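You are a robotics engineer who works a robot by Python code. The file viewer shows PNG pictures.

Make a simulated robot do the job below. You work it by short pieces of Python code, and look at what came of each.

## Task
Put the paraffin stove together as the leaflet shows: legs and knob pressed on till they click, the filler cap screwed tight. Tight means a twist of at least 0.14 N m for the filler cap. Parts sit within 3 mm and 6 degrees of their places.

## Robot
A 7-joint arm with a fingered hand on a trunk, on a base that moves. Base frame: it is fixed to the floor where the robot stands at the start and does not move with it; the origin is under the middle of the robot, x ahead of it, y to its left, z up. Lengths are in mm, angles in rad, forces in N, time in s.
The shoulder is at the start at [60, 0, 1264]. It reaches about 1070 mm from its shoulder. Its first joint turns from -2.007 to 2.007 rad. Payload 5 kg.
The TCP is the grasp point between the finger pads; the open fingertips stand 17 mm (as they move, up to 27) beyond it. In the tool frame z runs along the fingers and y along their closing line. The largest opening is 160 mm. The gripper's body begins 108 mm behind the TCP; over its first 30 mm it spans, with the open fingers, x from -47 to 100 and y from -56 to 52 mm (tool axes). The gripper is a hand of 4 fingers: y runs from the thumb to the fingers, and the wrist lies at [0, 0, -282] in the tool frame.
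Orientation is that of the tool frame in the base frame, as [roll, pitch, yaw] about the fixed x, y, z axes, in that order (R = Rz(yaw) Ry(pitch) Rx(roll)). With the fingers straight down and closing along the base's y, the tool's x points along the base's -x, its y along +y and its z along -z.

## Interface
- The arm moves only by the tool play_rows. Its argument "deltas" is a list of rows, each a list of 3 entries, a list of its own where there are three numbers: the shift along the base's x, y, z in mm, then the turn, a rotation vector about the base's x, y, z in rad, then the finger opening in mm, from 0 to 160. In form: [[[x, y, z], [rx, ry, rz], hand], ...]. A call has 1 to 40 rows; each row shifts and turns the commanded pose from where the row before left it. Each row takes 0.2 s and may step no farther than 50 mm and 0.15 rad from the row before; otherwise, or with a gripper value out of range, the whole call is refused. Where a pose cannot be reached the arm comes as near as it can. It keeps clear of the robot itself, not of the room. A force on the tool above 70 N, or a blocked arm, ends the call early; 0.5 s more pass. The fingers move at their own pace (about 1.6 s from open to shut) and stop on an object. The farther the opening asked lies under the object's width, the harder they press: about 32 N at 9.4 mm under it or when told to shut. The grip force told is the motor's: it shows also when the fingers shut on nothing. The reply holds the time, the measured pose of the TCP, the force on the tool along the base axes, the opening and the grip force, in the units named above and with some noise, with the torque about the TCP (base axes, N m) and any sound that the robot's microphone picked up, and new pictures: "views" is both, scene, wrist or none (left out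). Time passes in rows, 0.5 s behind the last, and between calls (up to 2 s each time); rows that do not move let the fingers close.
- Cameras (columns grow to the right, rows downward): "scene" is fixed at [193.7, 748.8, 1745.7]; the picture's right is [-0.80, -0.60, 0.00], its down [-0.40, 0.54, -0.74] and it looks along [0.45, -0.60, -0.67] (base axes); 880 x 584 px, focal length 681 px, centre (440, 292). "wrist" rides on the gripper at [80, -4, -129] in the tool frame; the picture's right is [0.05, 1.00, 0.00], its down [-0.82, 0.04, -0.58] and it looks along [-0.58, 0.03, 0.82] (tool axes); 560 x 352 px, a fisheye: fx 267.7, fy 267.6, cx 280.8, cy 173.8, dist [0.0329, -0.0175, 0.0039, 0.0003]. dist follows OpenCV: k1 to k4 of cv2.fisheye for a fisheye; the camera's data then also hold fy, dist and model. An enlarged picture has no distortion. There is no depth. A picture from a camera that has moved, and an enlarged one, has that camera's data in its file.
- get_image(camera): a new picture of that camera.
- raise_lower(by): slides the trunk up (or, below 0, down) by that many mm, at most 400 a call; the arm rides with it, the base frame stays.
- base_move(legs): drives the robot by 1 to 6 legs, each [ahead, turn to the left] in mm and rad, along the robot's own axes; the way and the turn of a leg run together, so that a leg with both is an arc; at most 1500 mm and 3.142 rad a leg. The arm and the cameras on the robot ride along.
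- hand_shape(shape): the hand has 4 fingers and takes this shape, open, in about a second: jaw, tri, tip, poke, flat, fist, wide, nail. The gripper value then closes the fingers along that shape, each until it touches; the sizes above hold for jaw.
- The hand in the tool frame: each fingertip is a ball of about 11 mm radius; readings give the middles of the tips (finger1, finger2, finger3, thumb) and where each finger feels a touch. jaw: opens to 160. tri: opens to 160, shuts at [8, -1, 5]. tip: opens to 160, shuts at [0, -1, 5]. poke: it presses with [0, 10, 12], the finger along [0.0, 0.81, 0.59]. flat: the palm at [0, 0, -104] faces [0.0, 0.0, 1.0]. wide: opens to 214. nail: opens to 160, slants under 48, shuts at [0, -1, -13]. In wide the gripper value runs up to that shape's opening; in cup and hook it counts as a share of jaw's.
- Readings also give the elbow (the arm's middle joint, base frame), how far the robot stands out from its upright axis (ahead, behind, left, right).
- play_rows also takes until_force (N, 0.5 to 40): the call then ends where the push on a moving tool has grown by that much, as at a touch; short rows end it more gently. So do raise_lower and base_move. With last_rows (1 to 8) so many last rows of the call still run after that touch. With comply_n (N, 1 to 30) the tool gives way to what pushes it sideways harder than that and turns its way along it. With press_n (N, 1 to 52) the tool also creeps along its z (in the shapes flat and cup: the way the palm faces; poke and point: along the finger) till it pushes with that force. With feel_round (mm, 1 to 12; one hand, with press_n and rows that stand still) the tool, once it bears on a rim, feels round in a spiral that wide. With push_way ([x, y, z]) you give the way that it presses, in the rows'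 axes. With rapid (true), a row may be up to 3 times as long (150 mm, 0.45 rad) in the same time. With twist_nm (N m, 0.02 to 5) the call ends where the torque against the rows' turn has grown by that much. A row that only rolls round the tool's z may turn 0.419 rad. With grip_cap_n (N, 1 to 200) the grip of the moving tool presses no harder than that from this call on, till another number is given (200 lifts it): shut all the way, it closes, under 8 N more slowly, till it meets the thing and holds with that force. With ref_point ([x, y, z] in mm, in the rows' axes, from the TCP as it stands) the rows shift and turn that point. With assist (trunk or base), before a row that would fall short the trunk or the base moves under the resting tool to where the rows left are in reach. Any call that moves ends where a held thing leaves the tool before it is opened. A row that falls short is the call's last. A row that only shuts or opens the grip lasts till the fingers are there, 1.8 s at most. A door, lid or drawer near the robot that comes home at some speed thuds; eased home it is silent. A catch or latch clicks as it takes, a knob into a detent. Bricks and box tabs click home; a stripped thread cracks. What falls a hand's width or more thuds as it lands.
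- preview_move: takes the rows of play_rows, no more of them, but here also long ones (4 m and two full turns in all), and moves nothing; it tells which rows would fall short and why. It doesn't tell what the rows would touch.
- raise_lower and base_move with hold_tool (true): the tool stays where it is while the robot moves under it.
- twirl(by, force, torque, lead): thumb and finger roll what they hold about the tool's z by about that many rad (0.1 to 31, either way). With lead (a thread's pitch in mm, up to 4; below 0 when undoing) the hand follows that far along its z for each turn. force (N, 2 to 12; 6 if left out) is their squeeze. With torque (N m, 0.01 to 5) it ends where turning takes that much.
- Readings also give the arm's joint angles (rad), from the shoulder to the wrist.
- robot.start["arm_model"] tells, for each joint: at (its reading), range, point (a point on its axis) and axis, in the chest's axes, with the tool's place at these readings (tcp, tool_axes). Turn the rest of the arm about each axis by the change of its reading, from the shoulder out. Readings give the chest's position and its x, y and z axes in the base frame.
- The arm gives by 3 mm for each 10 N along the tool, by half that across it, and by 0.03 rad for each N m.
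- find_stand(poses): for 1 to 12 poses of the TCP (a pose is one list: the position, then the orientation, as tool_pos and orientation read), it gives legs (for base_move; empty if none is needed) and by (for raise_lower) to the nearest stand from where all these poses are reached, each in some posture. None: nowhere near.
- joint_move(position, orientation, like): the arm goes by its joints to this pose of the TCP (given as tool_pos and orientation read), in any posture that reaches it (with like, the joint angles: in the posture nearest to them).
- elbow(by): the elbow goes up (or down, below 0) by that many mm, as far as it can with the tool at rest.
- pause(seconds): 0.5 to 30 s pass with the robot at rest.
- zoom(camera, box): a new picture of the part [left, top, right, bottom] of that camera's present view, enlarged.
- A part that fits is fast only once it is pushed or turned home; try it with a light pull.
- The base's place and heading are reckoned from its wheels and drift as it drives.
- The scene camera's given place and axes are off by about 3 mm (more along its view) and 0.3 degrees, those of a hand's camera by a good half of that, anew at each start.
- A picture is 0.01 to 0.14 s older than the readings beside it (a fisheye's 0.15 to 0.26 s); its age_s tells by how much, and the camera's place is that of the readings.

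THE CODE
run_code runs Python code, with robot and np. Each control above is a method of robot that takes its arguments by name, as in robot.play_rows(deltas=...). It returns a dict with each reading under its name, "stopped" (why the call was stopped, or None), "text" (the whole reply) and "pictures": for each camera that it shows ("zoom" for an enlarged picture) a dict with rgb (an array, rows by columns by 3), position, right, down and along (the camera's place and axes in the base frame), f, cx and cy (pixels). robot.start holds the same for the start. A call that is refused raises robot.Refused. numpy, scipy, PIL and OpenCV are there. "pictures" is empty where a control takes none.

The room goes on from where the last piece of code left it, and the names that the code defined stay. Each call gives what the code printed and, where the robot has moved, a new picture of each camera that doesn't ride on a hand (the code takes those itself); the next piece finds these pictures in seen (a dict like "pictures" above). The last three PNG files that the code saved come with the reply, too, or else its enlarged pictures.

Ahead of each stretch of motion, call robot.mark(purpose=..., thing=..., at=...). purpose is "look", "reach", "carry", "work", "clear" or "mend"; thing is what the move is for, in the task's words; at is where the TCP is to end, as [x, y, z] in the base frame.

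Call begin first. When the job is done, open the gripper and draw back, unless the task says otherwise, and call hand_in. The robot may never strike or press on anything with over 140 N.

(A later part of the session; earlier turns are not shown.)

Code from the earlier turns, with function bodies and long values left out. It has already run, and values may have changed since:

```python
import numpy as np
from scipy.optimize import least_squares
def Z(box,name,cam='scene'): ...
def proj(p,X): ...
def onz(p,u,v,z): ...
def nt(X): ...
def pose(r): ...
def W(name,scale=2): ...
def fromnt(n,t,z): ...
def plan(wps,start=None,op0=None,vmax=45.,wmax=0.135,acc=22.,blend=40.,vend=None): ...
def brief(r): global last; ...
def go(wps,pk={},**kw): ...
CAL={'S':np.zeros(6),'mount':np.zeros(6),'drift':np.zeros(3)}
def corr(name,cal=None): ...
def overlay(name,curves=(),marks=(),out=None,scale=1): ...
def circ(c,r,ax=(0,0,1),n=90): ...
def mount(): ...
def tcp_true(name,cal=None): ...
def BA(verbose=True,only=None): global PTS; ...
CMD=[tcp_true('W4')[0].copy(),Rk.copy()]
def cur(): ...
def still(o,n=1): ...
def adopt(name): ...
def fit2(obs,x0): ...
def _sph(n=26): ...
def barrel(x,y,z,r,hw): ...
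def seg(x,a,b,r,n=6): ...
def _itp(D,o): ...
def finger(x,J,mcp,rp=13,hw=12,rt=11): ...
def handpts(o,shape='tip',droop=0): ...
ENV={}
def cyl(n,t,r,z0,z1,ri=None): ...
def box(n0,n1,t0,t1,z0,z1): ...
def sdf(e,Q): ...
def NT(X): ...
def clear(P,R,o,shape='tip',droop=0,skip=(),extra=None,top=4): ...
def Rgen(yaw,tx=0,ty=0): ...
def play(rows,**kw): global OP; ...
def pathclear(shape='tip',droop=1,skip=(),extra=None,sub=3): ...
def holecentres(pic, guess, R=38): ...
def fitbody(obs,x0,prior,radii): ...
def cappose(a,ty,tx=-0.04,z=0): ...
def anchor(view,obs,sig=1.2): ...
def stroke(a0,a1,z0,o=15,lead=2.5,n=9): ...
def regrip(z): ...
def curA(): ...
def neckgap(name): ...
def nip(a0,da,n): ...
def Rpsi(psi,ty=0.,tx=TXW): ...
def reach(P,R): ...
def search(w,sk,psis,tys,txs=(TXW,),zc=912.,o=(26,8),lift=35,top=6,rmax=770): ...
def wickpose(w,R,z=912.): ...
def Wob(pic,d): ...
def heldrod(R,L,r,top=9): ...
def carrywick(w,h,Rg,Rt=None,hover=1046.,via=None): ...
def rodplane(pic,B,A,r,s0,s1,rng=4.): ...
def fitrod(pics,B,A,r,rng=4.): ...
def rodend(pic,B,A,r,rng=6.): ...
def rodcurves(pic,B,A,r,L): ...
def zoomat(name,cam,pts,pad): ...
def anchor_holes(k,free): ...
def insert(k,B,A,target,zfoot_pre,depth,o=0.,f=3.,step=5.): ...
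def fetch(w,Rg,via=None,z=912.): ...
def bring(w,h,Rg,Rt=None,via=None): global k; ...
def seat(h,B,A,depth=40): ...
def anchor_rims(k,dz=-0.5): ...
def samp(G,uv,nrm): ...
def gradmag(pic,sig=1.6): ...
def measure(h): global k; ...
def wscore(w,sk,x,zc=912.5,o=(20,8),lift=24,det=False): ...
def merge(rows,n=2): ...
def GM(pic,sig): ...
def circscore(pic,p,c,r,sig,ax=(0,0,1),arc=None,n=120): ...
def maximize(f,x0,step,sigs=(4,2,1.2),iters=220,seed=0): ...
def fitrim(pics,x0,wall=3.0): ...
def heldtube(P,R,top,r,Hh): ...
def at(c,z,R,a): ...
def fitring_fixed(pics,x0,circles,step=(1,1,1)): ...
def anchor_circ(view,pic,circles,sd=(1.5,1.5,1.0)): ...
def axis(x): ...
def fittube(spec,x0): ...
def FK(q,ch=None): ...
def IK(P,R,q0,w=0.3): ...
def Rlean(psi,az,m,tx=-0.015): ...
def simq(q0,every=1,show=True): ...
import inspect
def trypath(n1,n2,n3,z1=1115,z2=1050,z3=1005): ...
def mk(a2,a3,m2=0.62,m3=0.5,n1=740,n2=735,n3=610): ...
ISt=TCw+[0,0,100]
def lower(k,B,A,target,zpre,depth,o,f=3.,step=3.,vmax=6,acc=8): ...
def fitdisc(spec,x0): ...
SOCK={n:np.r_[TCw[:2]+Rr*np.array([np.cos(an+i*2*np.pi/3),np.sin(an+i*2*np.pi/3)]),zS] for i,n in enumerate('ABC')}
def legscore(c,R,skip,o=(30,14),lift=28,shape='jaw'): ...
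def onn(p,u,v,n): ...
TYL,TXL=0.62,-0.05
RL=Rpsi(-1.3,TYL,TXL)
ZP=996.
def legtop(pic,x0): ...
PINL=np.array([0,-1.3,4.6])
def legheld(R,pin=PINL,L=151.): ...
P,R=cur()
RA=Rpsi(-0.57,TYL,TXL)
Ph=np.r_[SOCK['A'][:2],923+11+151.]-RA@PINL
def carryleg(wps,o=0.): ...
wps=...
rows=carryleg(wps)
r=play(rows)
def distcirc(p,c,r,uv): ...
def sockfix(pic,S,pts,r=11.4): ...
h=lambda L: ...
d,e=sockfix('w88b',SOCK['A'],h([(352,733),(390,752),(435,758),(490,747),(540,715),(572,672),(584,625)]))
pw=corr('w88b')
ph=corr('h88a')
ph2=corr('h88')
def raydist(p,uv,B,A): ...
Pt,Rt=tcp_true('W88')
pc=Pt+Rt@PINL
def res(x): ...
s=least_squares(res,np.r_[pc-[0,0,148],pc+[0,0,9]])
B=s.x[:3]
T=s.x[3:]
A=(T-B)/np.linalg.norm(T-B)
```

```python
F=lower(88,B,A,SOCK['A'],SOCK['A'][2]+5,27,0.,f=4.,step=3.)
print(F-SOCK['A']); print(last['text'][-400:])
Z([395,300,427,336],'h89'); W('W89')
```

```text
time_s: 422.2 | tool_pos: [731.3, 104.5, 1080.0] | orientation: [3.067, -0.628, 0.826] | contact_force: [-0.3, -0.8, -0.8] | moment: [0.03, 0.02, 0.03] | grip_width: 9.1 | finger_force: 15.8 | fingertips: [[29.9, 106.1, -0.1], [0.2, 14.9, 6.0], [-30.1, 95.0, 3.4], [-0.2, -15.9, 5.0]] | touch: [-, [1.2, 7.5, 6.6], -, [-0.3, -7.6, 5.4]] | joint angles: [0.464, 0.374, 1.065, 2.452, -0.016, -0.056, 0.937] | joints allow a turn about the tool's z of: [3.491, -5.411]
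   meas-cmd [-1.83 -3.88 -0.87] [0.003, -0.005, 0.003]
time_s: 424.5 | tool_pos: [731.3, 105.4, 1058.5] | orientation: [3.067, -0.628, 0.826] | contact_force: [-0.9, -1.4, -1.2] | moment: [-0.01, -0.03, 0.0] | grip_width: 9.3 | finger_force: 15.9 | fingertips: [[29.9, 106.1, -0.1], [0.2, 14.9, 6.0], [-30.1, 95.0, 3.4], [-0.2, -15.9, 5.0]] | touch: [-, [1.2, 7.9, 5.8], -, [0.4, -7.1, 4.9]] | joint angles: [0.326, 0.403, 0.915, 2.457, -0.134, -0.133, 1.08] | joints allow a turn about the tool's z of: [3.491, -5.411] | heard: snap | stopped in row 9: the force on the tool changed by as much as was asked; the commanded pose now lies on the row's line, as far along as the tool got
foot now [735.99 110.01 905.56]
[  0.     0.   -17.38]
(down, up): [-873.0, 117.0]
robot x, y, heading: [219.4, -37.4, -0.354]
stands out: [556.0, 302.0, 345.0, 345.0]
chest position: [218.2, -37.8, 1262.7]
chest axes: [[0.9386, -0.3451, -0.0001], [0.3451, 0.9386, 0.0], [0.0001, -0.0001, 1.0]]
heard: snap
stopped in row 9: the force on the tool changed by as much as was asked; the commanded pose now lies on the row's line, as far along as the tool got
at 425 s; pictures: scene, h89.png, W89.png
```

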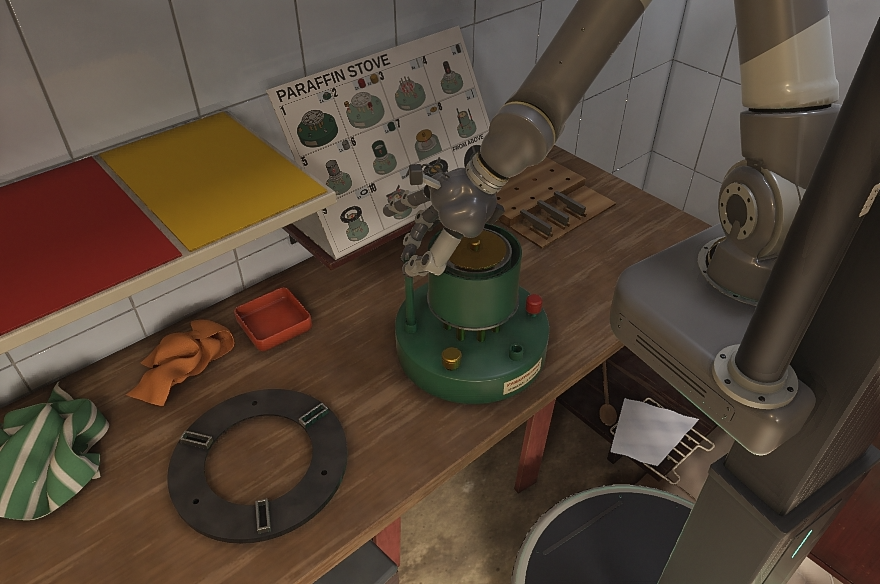

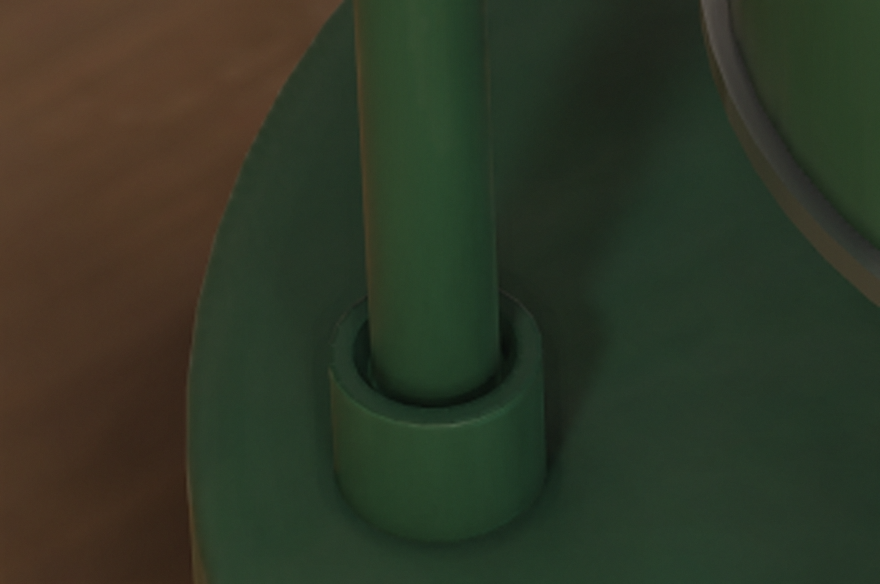

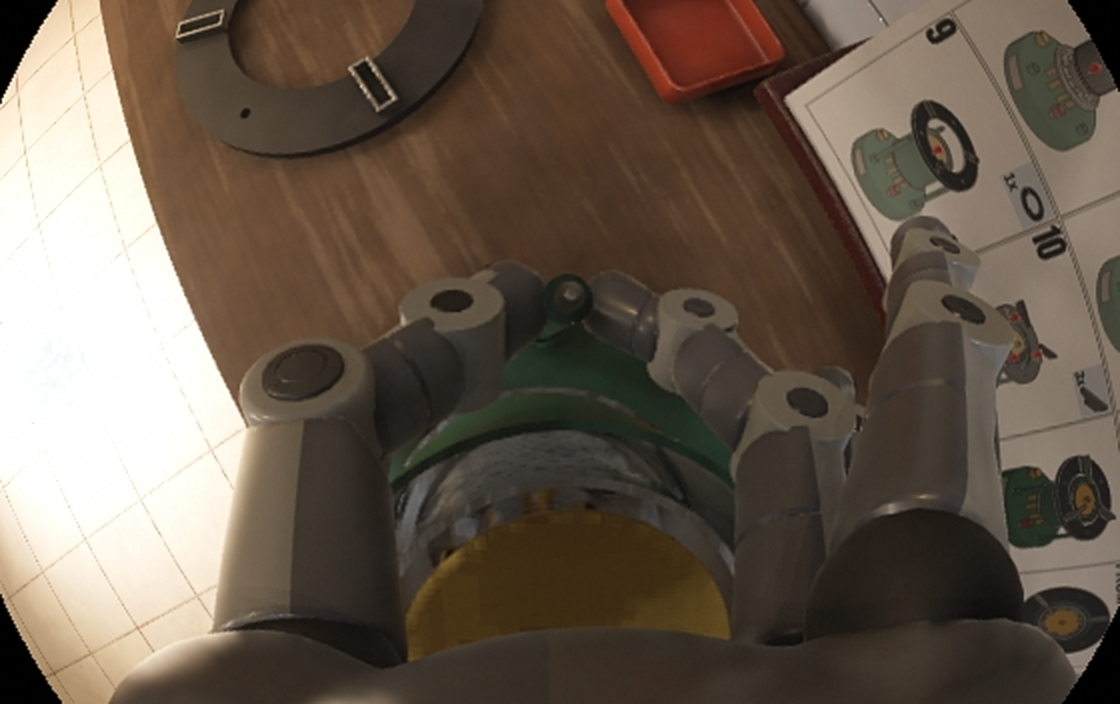

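```python
robot.mark(purpose='work',thing='leg',at=list(map(float,CMD[0])))
z0=pose(last)[0][2]
r=play([[[0,0,0.8],[0,0,0],0.]]*4,until_force=3); print(pose(r)[0][2]-z0)
Z([385,240,435,290],'h90')
Tn=np.r_[SOCK['A'][:2],905.6+157.9]; overlay('h90',[circ(Tn,7)],[Tn+[0,0,12.5]])
```

```text
time_s: 425.6 | tool_pos: [731.3, 105.3, 1058.6] | orientation: [3.067, -0.628, 0.827] | contact_force: [-0.4, -0.6, -1.7] | moment: [0.03, 0.01, -0.03] | grip_width: 9.2 | finger_force: 16.2 | fingertips: [[29.9, 106.1, -0.1], [0.2, 14.9, 6.0], [-30.1, 95.0, 3.4], [-0.2, -15.9, 5.0]] | touch: [-, [1.1, 7.2, 6.4], -, [-0.6, -6.9, 5.2]] | joint angles: [0.328, 0.405, 0.915, 2.457, -0.134, -0.133, 1.079] | joints allow a turn about the tool's z of: [3.491, -5.411] | stopped in row 3: the force on the tool changed by as much as was asked; the commanded pose now lies on the row's line, as far along as the tool got
0.09999999999990905
at 426 s; pictures: scene, h90.png, h90_o.png
```

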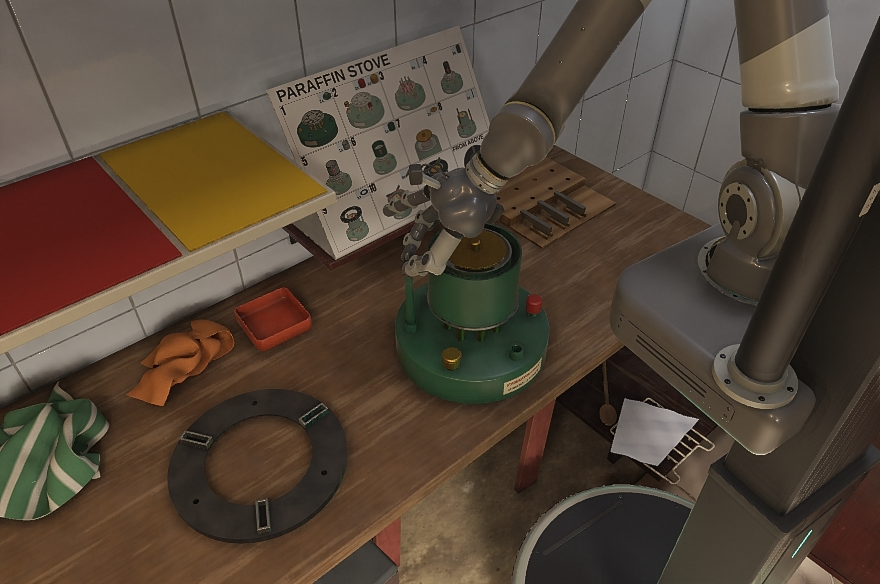

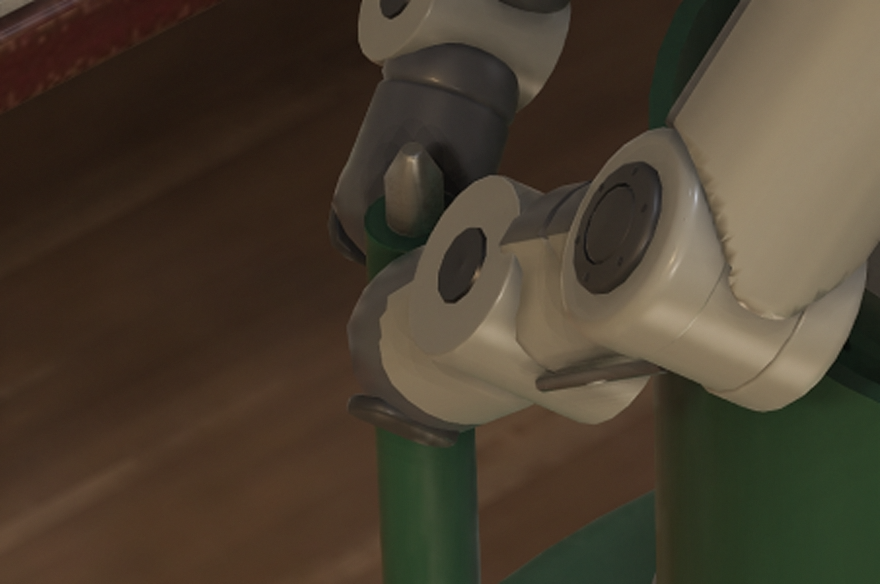

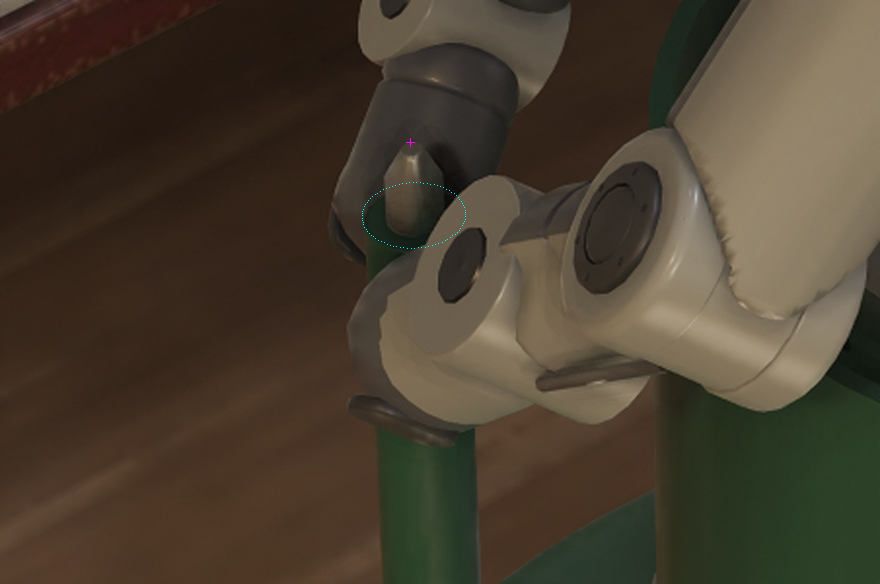

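```python
ENV['legA']=cyl(*nt(SOCK['A'])[:2],7,905,1076)
P,R=cur(); T1=np.r_[PTS['leg1'][:2]+(T0off:=np.array([893.9,-492.6])-PTS['leg0'][:2]),1005.2]
Gl=np.r_[T1[:2],ZP]-RL@PINL; pre=Gl-RL[:,2]*22-RL[:,0]*22
wps=[(P+[0,0,52],R,28,25),(fromnt(770,60,1118),Rpsi(-0.9,TYL,TXL),28,100),(fromnt(830,-230,1065),RL,28,80),(pre-RL[:,2]*22-RL[:,0]*15,RL,28,20),(pre,RL,27)]
rows=plan(wps,op0=27,acc=18); pc=pathclear('tip',0); print(len(rows),pc,[round(reach(*p[:2])) for p in plan.poses]); _=simq(last['joint angles'],every=3)
pv=robot.preview_move(deltas=rows); print(pv['text'][:100])
if 'every row' in pv['text'] and pc[0][0]>4:
    robot.mark(purpose='clear',thing='leg',at=list(map(float,wps[0][0])))
    r=play(still(27))
    robot.mark(purpose='reach',thing='leg',at=list(map(float,Gl)))
    r=play(rows)
    W('W91'); Z([200,60,360,240],'w91a','wrist'); Z([480,90,570,190],'h91'); CAL['w91']=np.array([0,.8,-.5,0,0,0])
    overlay('w91a',[circ(T1,7)],[T1+[0,0,12.5]],scale=2)
```

```text
18 [(4.9, 1, 'legA', 'f2tip'), (13.0, 1, 'casingS', 'th'), (20.7, 18, 'leg1', 'f2tip'), (25.1, 1, 'outerS', 'f3'), (34.8, 4, 'spreaderS', 'thtip')] [337, 338, 342, 341, 341, 344, 350, 358, 368, 379, 392, 408, 426, 448, 477, 515, 549, 569, 575]
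3 [0.76, 0.34, 1.31, 2.44, -0.17, 0.07, 1.04] 0.0 341
6 [1.09, 0.41, 1.35, 2.42, -0.23, 0.14, 0.96] 0.0 350
9 [1.22, 0.49, 1.22, 2.33, -0.29, 0.18, 0.89] 0.0 379
12 [1.24, 0.6, 1.04, 2.19, -0.34, 0.21, 0.84] 0.0 426
15 [1.06, 0.78, 0.8, 1.91, -0.39, 0.24, 0.86] 0.0 515
18 [0.87, 0.91, 0.7, 1.69, -0.41, 0.27, 0.89] 0.0 575
every row is in reach
fingertips at the last pose, as now bent (base frame): [[902.0, -545.0, 1028.0
time_s: 426.9 | tool_pos: [731.3, 105.3, 1058.8] | orientation: [3.067, -0.628, 0.827] | contact_force: [0.2, 0.4, 0.3] | mean force: [-0.43, 0.14, -0.51] | moment: [0.01, 0.0, -0.03] | grip_width: 26.3 | finger_force: 0.0 | fingertips: [[29.5, 123.8, -13.7], [0.6, 23.6, 5.3], [-29.9, 124.0, -12.9], [0.0, -26.5, 4.0]] | joint angles: [0.328, 0.403, 0.916, 2.457, -0.133, -0.133, 1.079] | joints allow a turn about the tool's z of: [3.491, -5.411]
   meas-cmd [-1.83 -3.08  0.19] [0.003, -0.005, 0.004]
time_s: 431.0 | tool_pos: [873.3, -440.6, 1005.4] | orientation: [3.082, -0.622, 0.086] | contact_force: [0.3, 0.3, -0.3] | moment: [-0.01, 0.03, -0.04] | grip_width: 26.8 | finger_force: 0.1 | fingertips: [[30.8, 123.1, -13.7], [0.6, 23.6, 5.3], [-29.2, 124.5, -15.6], [0.0, -26.5, 4.0]] | joint angles: [0.869, 0.908, 0.693, 1.693, -0.387, 0.265, 0.862] | joints allow a turn about the tool's z of: [3.491, -4.363]
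   meas-cmd [-0.86 -2.91  0.48] [0.002, -0.003, 0.001]
at 431 s; pictures: scene, w91a.png, h91.png, w91a_o.png
```

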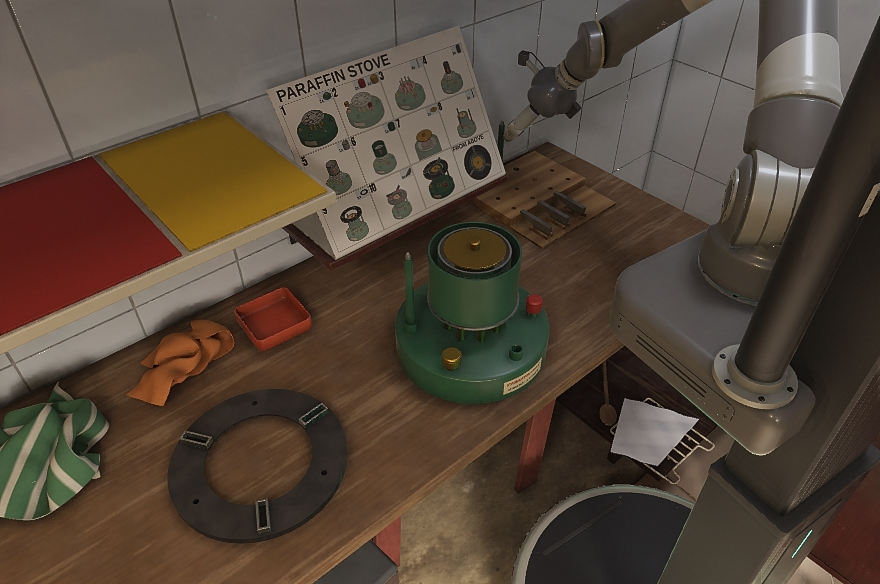

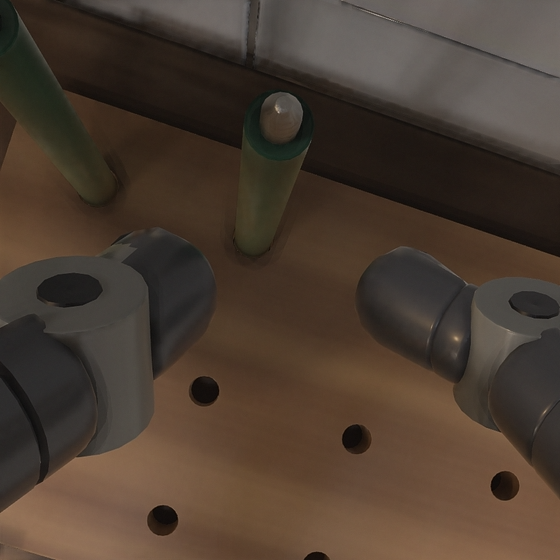

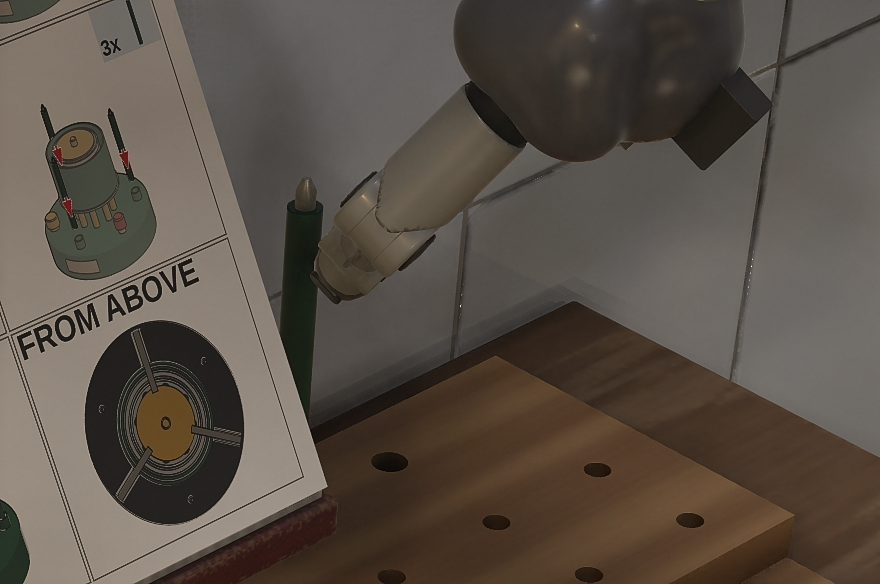

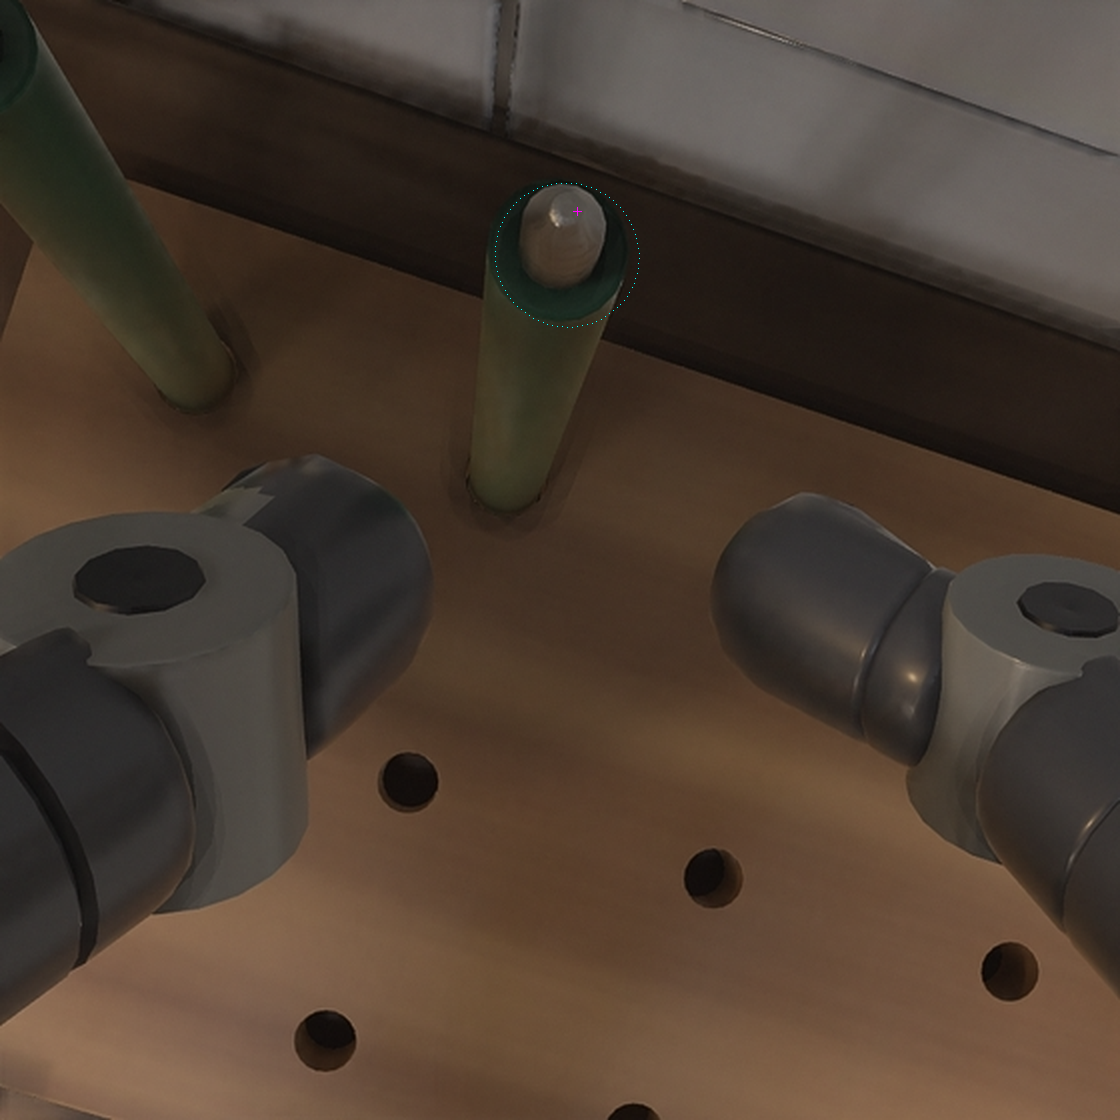

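```python
PINL=np.array([0,-0.4,4.6])
T=onz(corr('w91a'),278.3,124.8,1005.2); print(T,T-T1); adopt('W91'); CMD[1]=RL.copy()
Gl=np.r_[T[:2],ZP]-RL@PINL
r=go([(Gl,RL,27)],pk=dict(vmax=14,acc=8))
W('W92'); Z([230,100,330,190],'w92a','wrist')
if np.linalg.norm(r['contact_force'])<2.5:
    r=play(still(17)+still(0,2),grip_cap_n=16); print(r.get('touch')); W('W93'); Z([230,100,330,190],'w93a','wrist')
P,R=cur(); held=legheld(R,PINL); ENV.pop('leg1')
RB=Rpsi(1.5,TYL,TXL); Ph=np.r_[SOCK['B'][:2],923+12+149.]-RB@PINL
wps=[(P+[0,0,52],R,0,14),(fromnt(840,-250,1075),Rpsi(-1.15,TYL,TXL),0,70),(fromnt(700,-130,1115),Rpsi(0.0,TYL,TXL),0,90),(fromnt(540,20,1120),Rpsi(1.1,TYL,TXL),0,70),(fromnt(515,130,1112),Rpsi(1.45,TYL,TXL),0,40),(Ph+[0,0,10],RB,0,8),(Ph,RB,0)]
rows=carryleg(wps); pc=pathclear('tip',1,skip=('block','lowtray','table'),extra=held); print(len(rows),pc,[round(reach(*p[:2])) for p in plan.poses]); pv=robot.preview_move(deltas=rows); print(pv['text'][:200]); _=simq(last['joint angles'],every=3)
```

```text
[ 907.76 -434.19 1005.2 ] [0.33 0.98 0.  ]
time_s: 432.3 | tool_pos: [905.1, -437.8, 1002.0] | orientation: [3.078, -0.623, 0.086] | contact_force: [0.0, -0.4, -0.4] | moment: [-0.01, -0.02, -0.03] | grip_width: 26.7 | finger_force: 0.0 | fingertips: [[30.8, 123.1, -13.7], [0.6, 23.6, 5.3], [-29.2, 124.5, -15.6], [0.0, -26.5, 4.0]] | joint angles: [0.784, 0.939, 0.656, 1.607, -0.382, 0.288, 0.881] | joints allow a turn about the tool's z of: [3.316, -4.363]
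   meas-cmd [-0.01 -3.27  2.24] [-0.001, -0.004, -0.001]
time_s: 434.0 | tool_pos: [904.9, -437.8, 1002.0] | orientation: [3.078, -0.625, 0.086] | contact_force: [0.4, -0.9, -0.4] | mean force: [-0.34, 0.03, 0.07] | moment: [0.02, 0.0, 0.01] | grip_width: 13.2 | finger_force: 16.5 | fingertips: [[30.0, 108.9, -1.6], [-0.1, 13.6, 4.8], [-30.1, 108.2, -1.8], [0.6, -17.4, 2.6]] | touch: [-, [-1.0, 6.7, 4.1], -, [0.3, -6.9, 4.4]] | joint angles: [0.784, 0.939, 0.656, 1.607, -0.382, 0.286, 0.881] | joints allow a turn about the tool's z of: [3.316, -4.363]
   meas-cmd [-0.21 -3.27  2.24] [-0.001, -0.006, -0.001]
[None, [-1.0, 6.7, 4.1], None, [0.3, -6.9, 4.4]]
33 [(7.3, 1, 'wall', 'f1tip'), (10.0, 29, 'sockB', 'held'), (21.3, 29, 'plate', 'held'), (22.7, 25, 'casingS', 'f3tip'), (23.1, 24, 'spreaderS', 'f3tip')] [596, 596, 586, 562, 537, 509, 506, 508, 509, 510, 511, 512, 512, 511, 509, 501, 492, 482, 471, 459, 446, 434, 425, 413, 408, 414, 425, 439, 444, 444]
every row is in reach
fingertips at the last pose, as now bent (base frame): [[567.0, 161.0, 1114.0], [559.0, 66.0, 1086.0], [614.0, 148.0, 1079.0], [552.0, 36.0, 1086.0]]
3 [0.98, 0.82, 0.81, 1.74, -0.38, 0.39, 0.76] 0.0 562
6 [1.34, 0.81, 1.06, 1.94, -0.42, 0.52, 0.44] 0.0 506
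9 [1.45, 0.9, 1.2, 1.92, -0.53, 0.85, 0.03] 0.0 510
12 [1.46, 0.94, 1.28, 1.92, -0.64, 1.14, -0.32] 0.0 512
15 [1.43, 0.95, 1.33, 1.95, -0.74, 1.38, -0.62] 0.0 501
18 [1.37, 0.93, 1.39, 2.05, -0.83, 1.52, -0.85] 0.0 471
21 [1.26, 0.91, 1.45, 2.17, -0.91, 1.61, -1.02] 0.0 434
24 [0.98, 0.91, 1.49, 2.25, -0.92, 1.6, -1.02] 0.0 408
27 [0.63, 0.96, 1.42, 2.15, -0.94, 1.58, -0.95] 0.0 439
at 434 s; pictures: scene, w92a.png, W93.png, w93a.png
```

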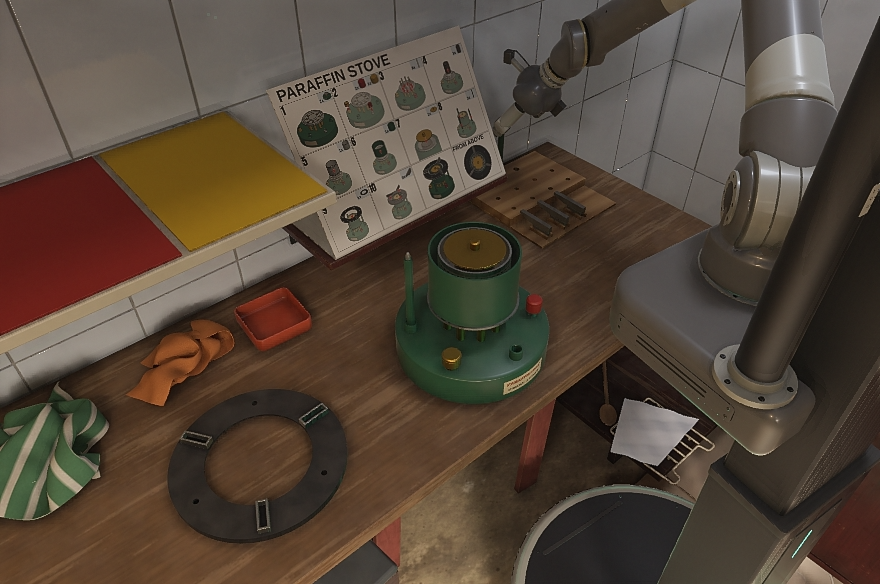

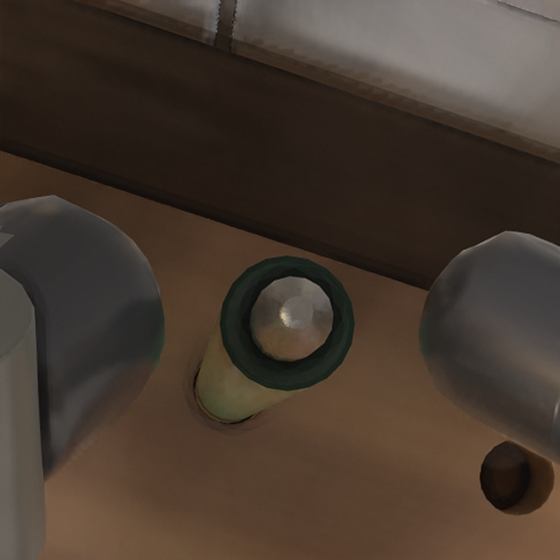

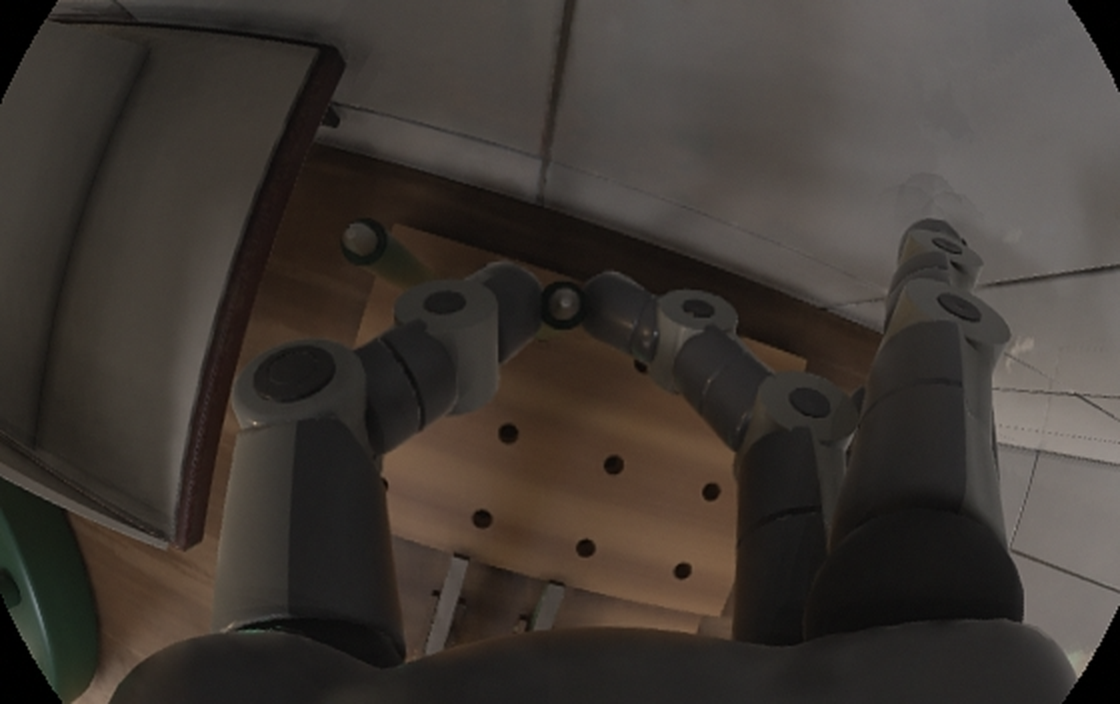

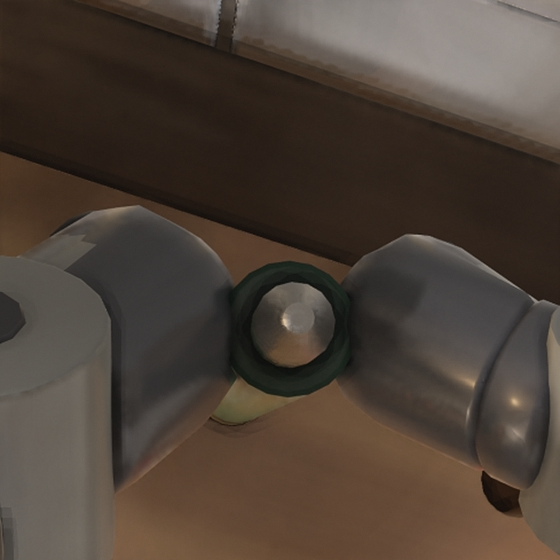

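```python
robot.mark(purpose='carry',thing='leg',at=list(map(float,Ph-[0,0,28])))
r=play(rows); print(r.get('touch'))
W('W94'); Z([255,140,300,185],'w94b','wrist'); Z([180,170,390,330],'w94c','wrist'); Z([485,255,555,372],'h94'); Z([500,330,532,366],'h94a')
CAL['w94']=np.array([0,.8,-.5,0,0,0])
anchor_circ('w94','w94c',[(ISt,75),(ISt,72),(ISt,59),(ISt,56),(ISt+[0,0,3],50)])
Pt,Rt=tcp_true('W94'); pc=Pt+Rt@PINL; print(pc,pc-SOCK['B'])
S=SOCK['B']
overlay('h94',[],[pc+[0,0,19.5]])
overlay('w94b',[circ(S,11.4),circ(pc+[0,0,7],7),circ(pc-[0,0,151],7)],[pc+[0,0,19.5]],scale=2)
overlay('h94a',[circ(S,11.4),circ(S,8.6),circ(pc-[0,0,151],7)])
```

```text
time_s: 441.0 | tool_pos: [559.1, 50.9, 1088.8] | orientation: [3.082, -0.618, 2.884] | contact_force: [0.0, 0.6, -0.4] | moment: [-0.02, -0.03, -0.03] | grip_width: 13.2 | finger_force: 16.0 | fingertips: [[29.9, 95.6, 4.7], [-0.1, 13.6, 4.8], [-29.3, 94.4, 3.5], [0.6, -17.4, 2.6]] | touch: [-, [-0.7, 5.7, 4.3], -, [0.2, -6.8, 4.4]] | joint angles: [0.59, 0.998, 1.384, 2.138, -0.969, 1.562, -0.934] | joints allow a turn about the tool's z of: [4.712, -2.269]
   meas-cmd [ 0.37 -3.72  1.04] [-0.002, -0.001, -0.001]
[None, [-0.7, 5.7, 4.3], None, [0.2, -6.8, 4.4]]
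anchor w94 [-1.39  2.53  0.15]
[ 554.86   55.02 1085.08] [ -1.26  -0.16 162.14]
at 441 s; pictures: scene, h94_o.png, w94b_o.png, h94a_o.png
```

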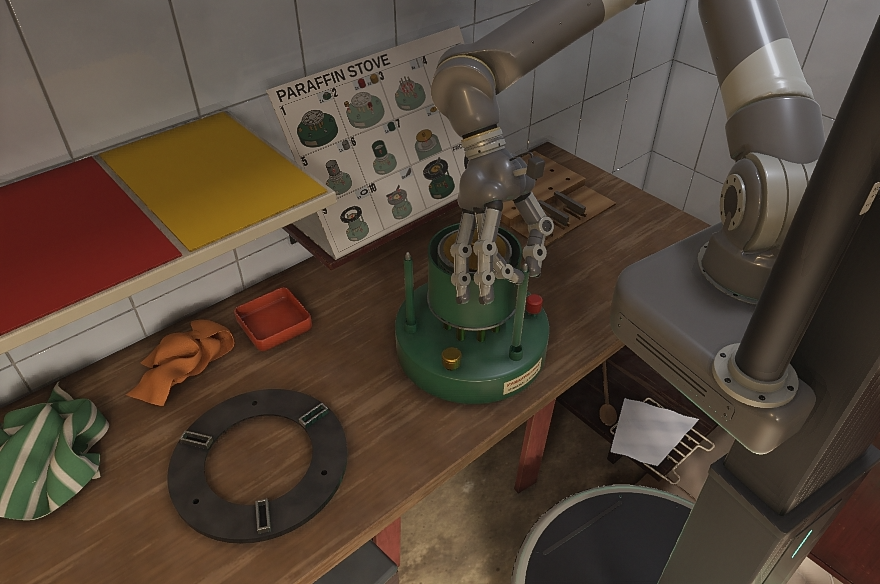

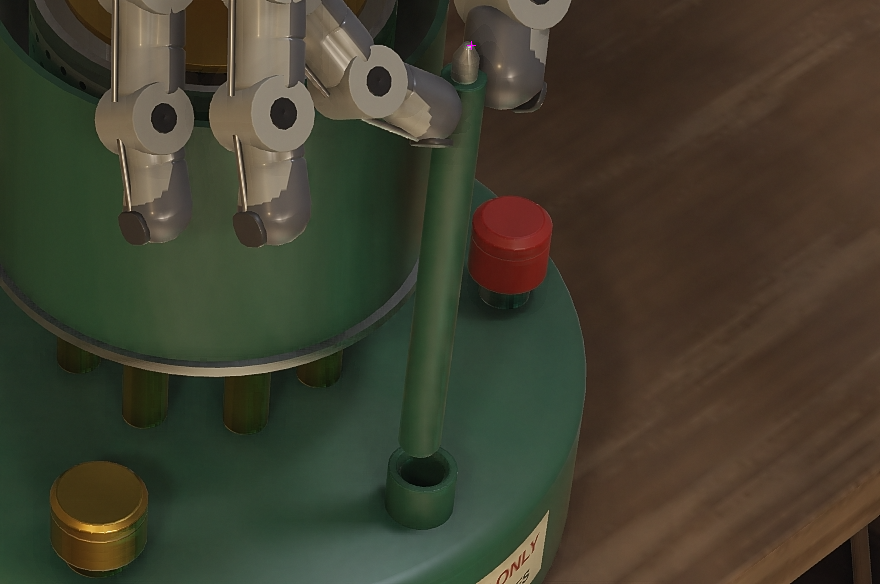

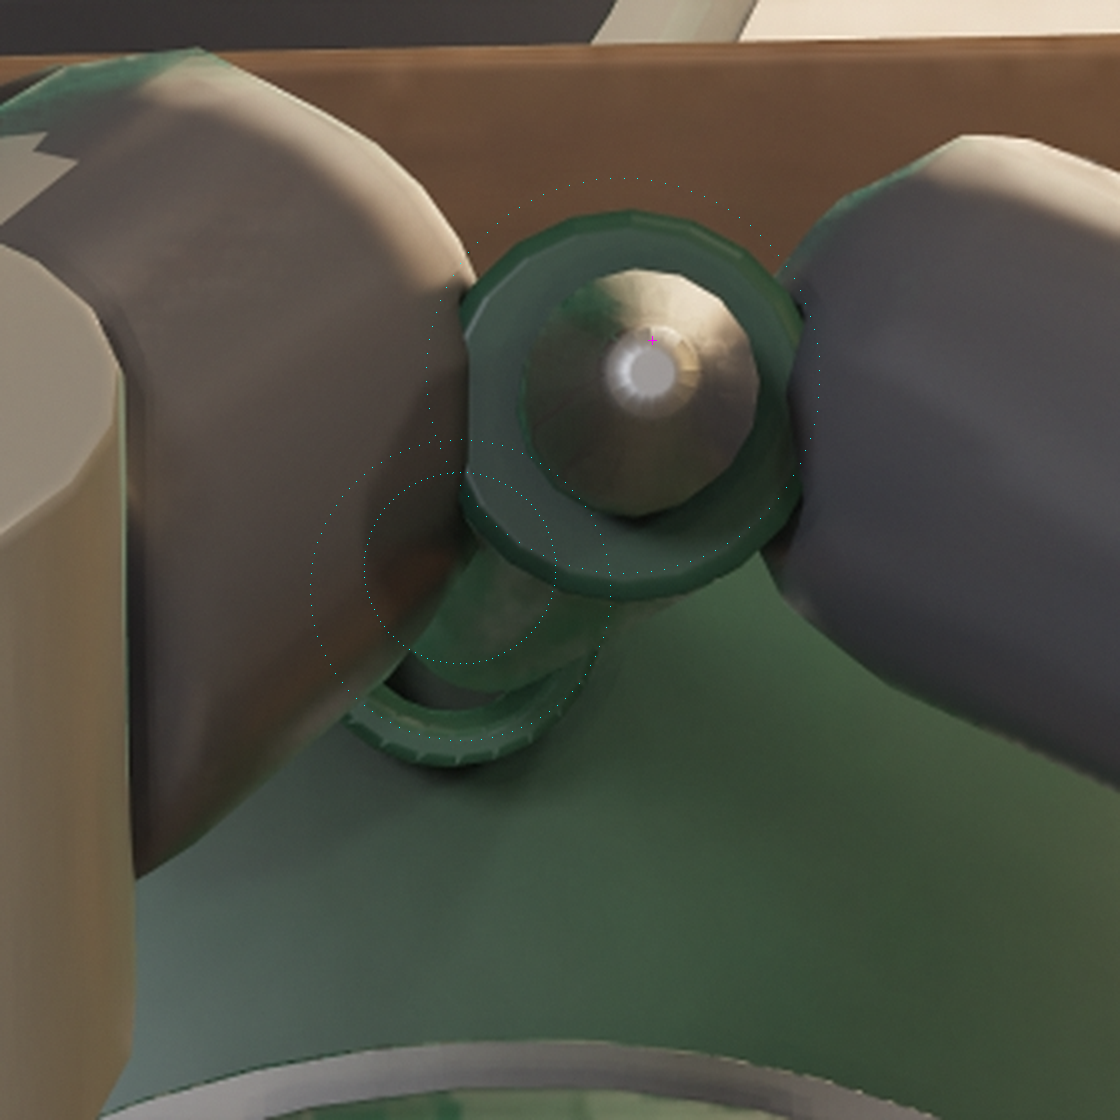

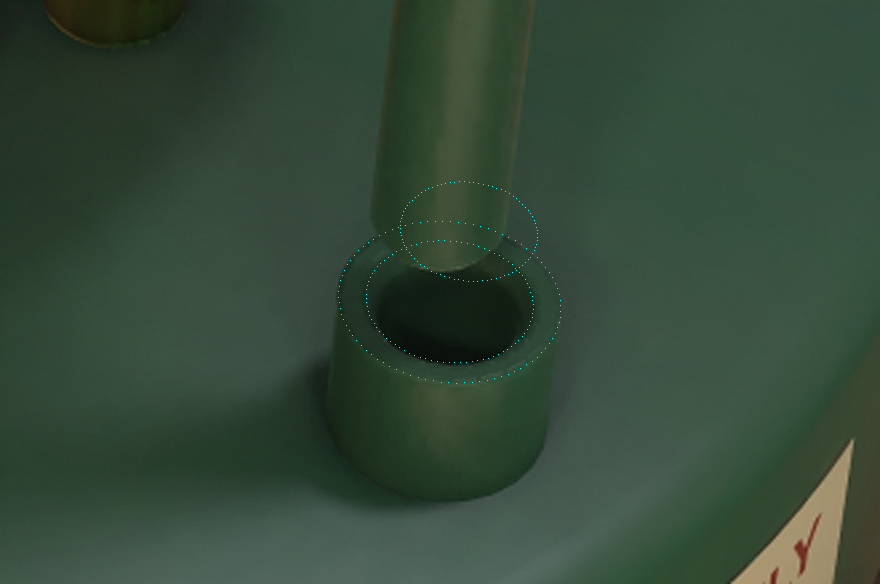

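```python
def solveleg(k,S,sockpts,sil,endpts,topc,foot_h=None,edges_h=(),tip_h=None,dz=8.):
    d,e=sockfix('w%db'%k,S,h(sockpts)); print('socket seen off by',d,e.round(2)); CAL['w%d'%k][:3]-=d
    pw=corr('w%db'%k); Pt,Rt=tcp_true('W%d'%k); pc=Pt+Rt@PINL
    def res(x):
        B=x[:3]; T=x[3:]; A=(T-B)/np.linalg.norm(T-B)
        r=list((proj(pw,T)[0]-h([topc])[0])/14)+[raydist(pw,q,B,A)-7 for q in h(sil)]+[distcirc(pw,B,7,q) for q in h(endpts)]+[(T[2]-pc[2]-dz)/2,(np.linalg.norm(T-B)-157.9)/0.7]
        if foot_h: ph=corr('h%da'%k); r+=list((proj(ph,B)[0]-foot_h)/9.4)+[raydist(ph,q,B,A)-7 for q in edges_h]
        if tip_h: r+=list((proj(corr('h%d'%k),T+A*12.0)[0]-tip_h)/3)
        return r
    s=least_squares(res,np.r_[pc-[0,0,150],pc+[0,0,8]]); B=s.x[:3]; T=s.x[3:]; A=(T-B)/np.linalg.norm(T-B); print(B-S,T-S,A.round(4).tolist(),np.linalg.norm(T-B),s.fun.round(2)); return B,A,np.abs(s.fun).max()
B,A,e=solveleg(94,S,[(345,722),(385,753),(440,767),(500,760),(545,733),(580,690),(596,652)],[(680,603),(620,640),(560,673)],[(500,691),(455,686),(420,660)],(630,405),(440,218),[(393,5),(535,5)],(467.5,43),7.)
if e<0.9:
    F=lower(94,B,A,S,S[2]+5,27,0.,f=4.,step=3.); print(F-S)
    Z([485,255,555,372],'h95')
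```

```text
socket seen off by [ 1.8  -1.26  0.  ] [-0.12  0.05  0.02  0.1  -0.02 -0.09 -0.01  0.09 -0.06]
[ 0.14  3.08 13.83] [ -1.44   1.21 171.44] [-0.0101, -0.0118, 0.9999] 157.62794630254874 [ 0.46  0.3  -0.58 -0.41 -0.36 -0.56 -0.15  0.07  1.15 -0.39  0.18  0.77  0.52 -0.5   0.9   0.14]
at 441 s; pictures: none, as the robot has not moved
```

```python
CAL['w94']=np.array([-1.39,2.53,0.15,0,0,0])
_src=inspect.getsource(solveleg).replace("CAL['w%d'%k][:3]-=d","cz=corr('w%db'%k)['position'][2]; u=-d[:2]/(1065-S[2]); CAL['w%d'%k]=CAL['w%d'%k]+np.r_[-(cz-1065)*u,0,u[1],-u[0],0]")
exec(_src)
B,A,e=solveleg(94,S,[(345,722),(385,753),(440,767),(500,760),(545,733),(580,690),(596,652)],[(680,603),(620,640),(560,673)],[(500,691),(455,686),(420,660)],(630,405),(440,218),[(393,5),(535,5)],(467.5,43),7.)
overlay('w94b',[circ(S,11.4),circ(B,7,A),circ(B+157.9*A,7,A)],[B+170*A],scale=2)
overlay('h94a',[circ(S,11.4),circ(B,7,A),circ(B+30*A,7,A)])
overlay('h94',[circ(S,11.4),circ(B,7,A),circ(B+157.9*A,7,A)],[B+170*A])
```

```text
socket seen off by [ 1.8  -1.26  0.  ] [-0.12  0.05  0.02  0.1  -0.02 -0.09 -0.01  0.09 -0.06]
[ 0.32  2.79 13.01] [  0.08  -0.14 170.48] [-0.0015, -0.0186, 0.9998] 157.4958314891195 [ 0.36 -0.27 -0.08 -0.05 -0.23 -0.62 -0.3  -0.13  0.55 -0.58  0.12  1.11  0.36 -0.32  0.09 -0.56]
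at 441 s; pictures: w94b_o.png, h94a_o.png, h94_o.png
```

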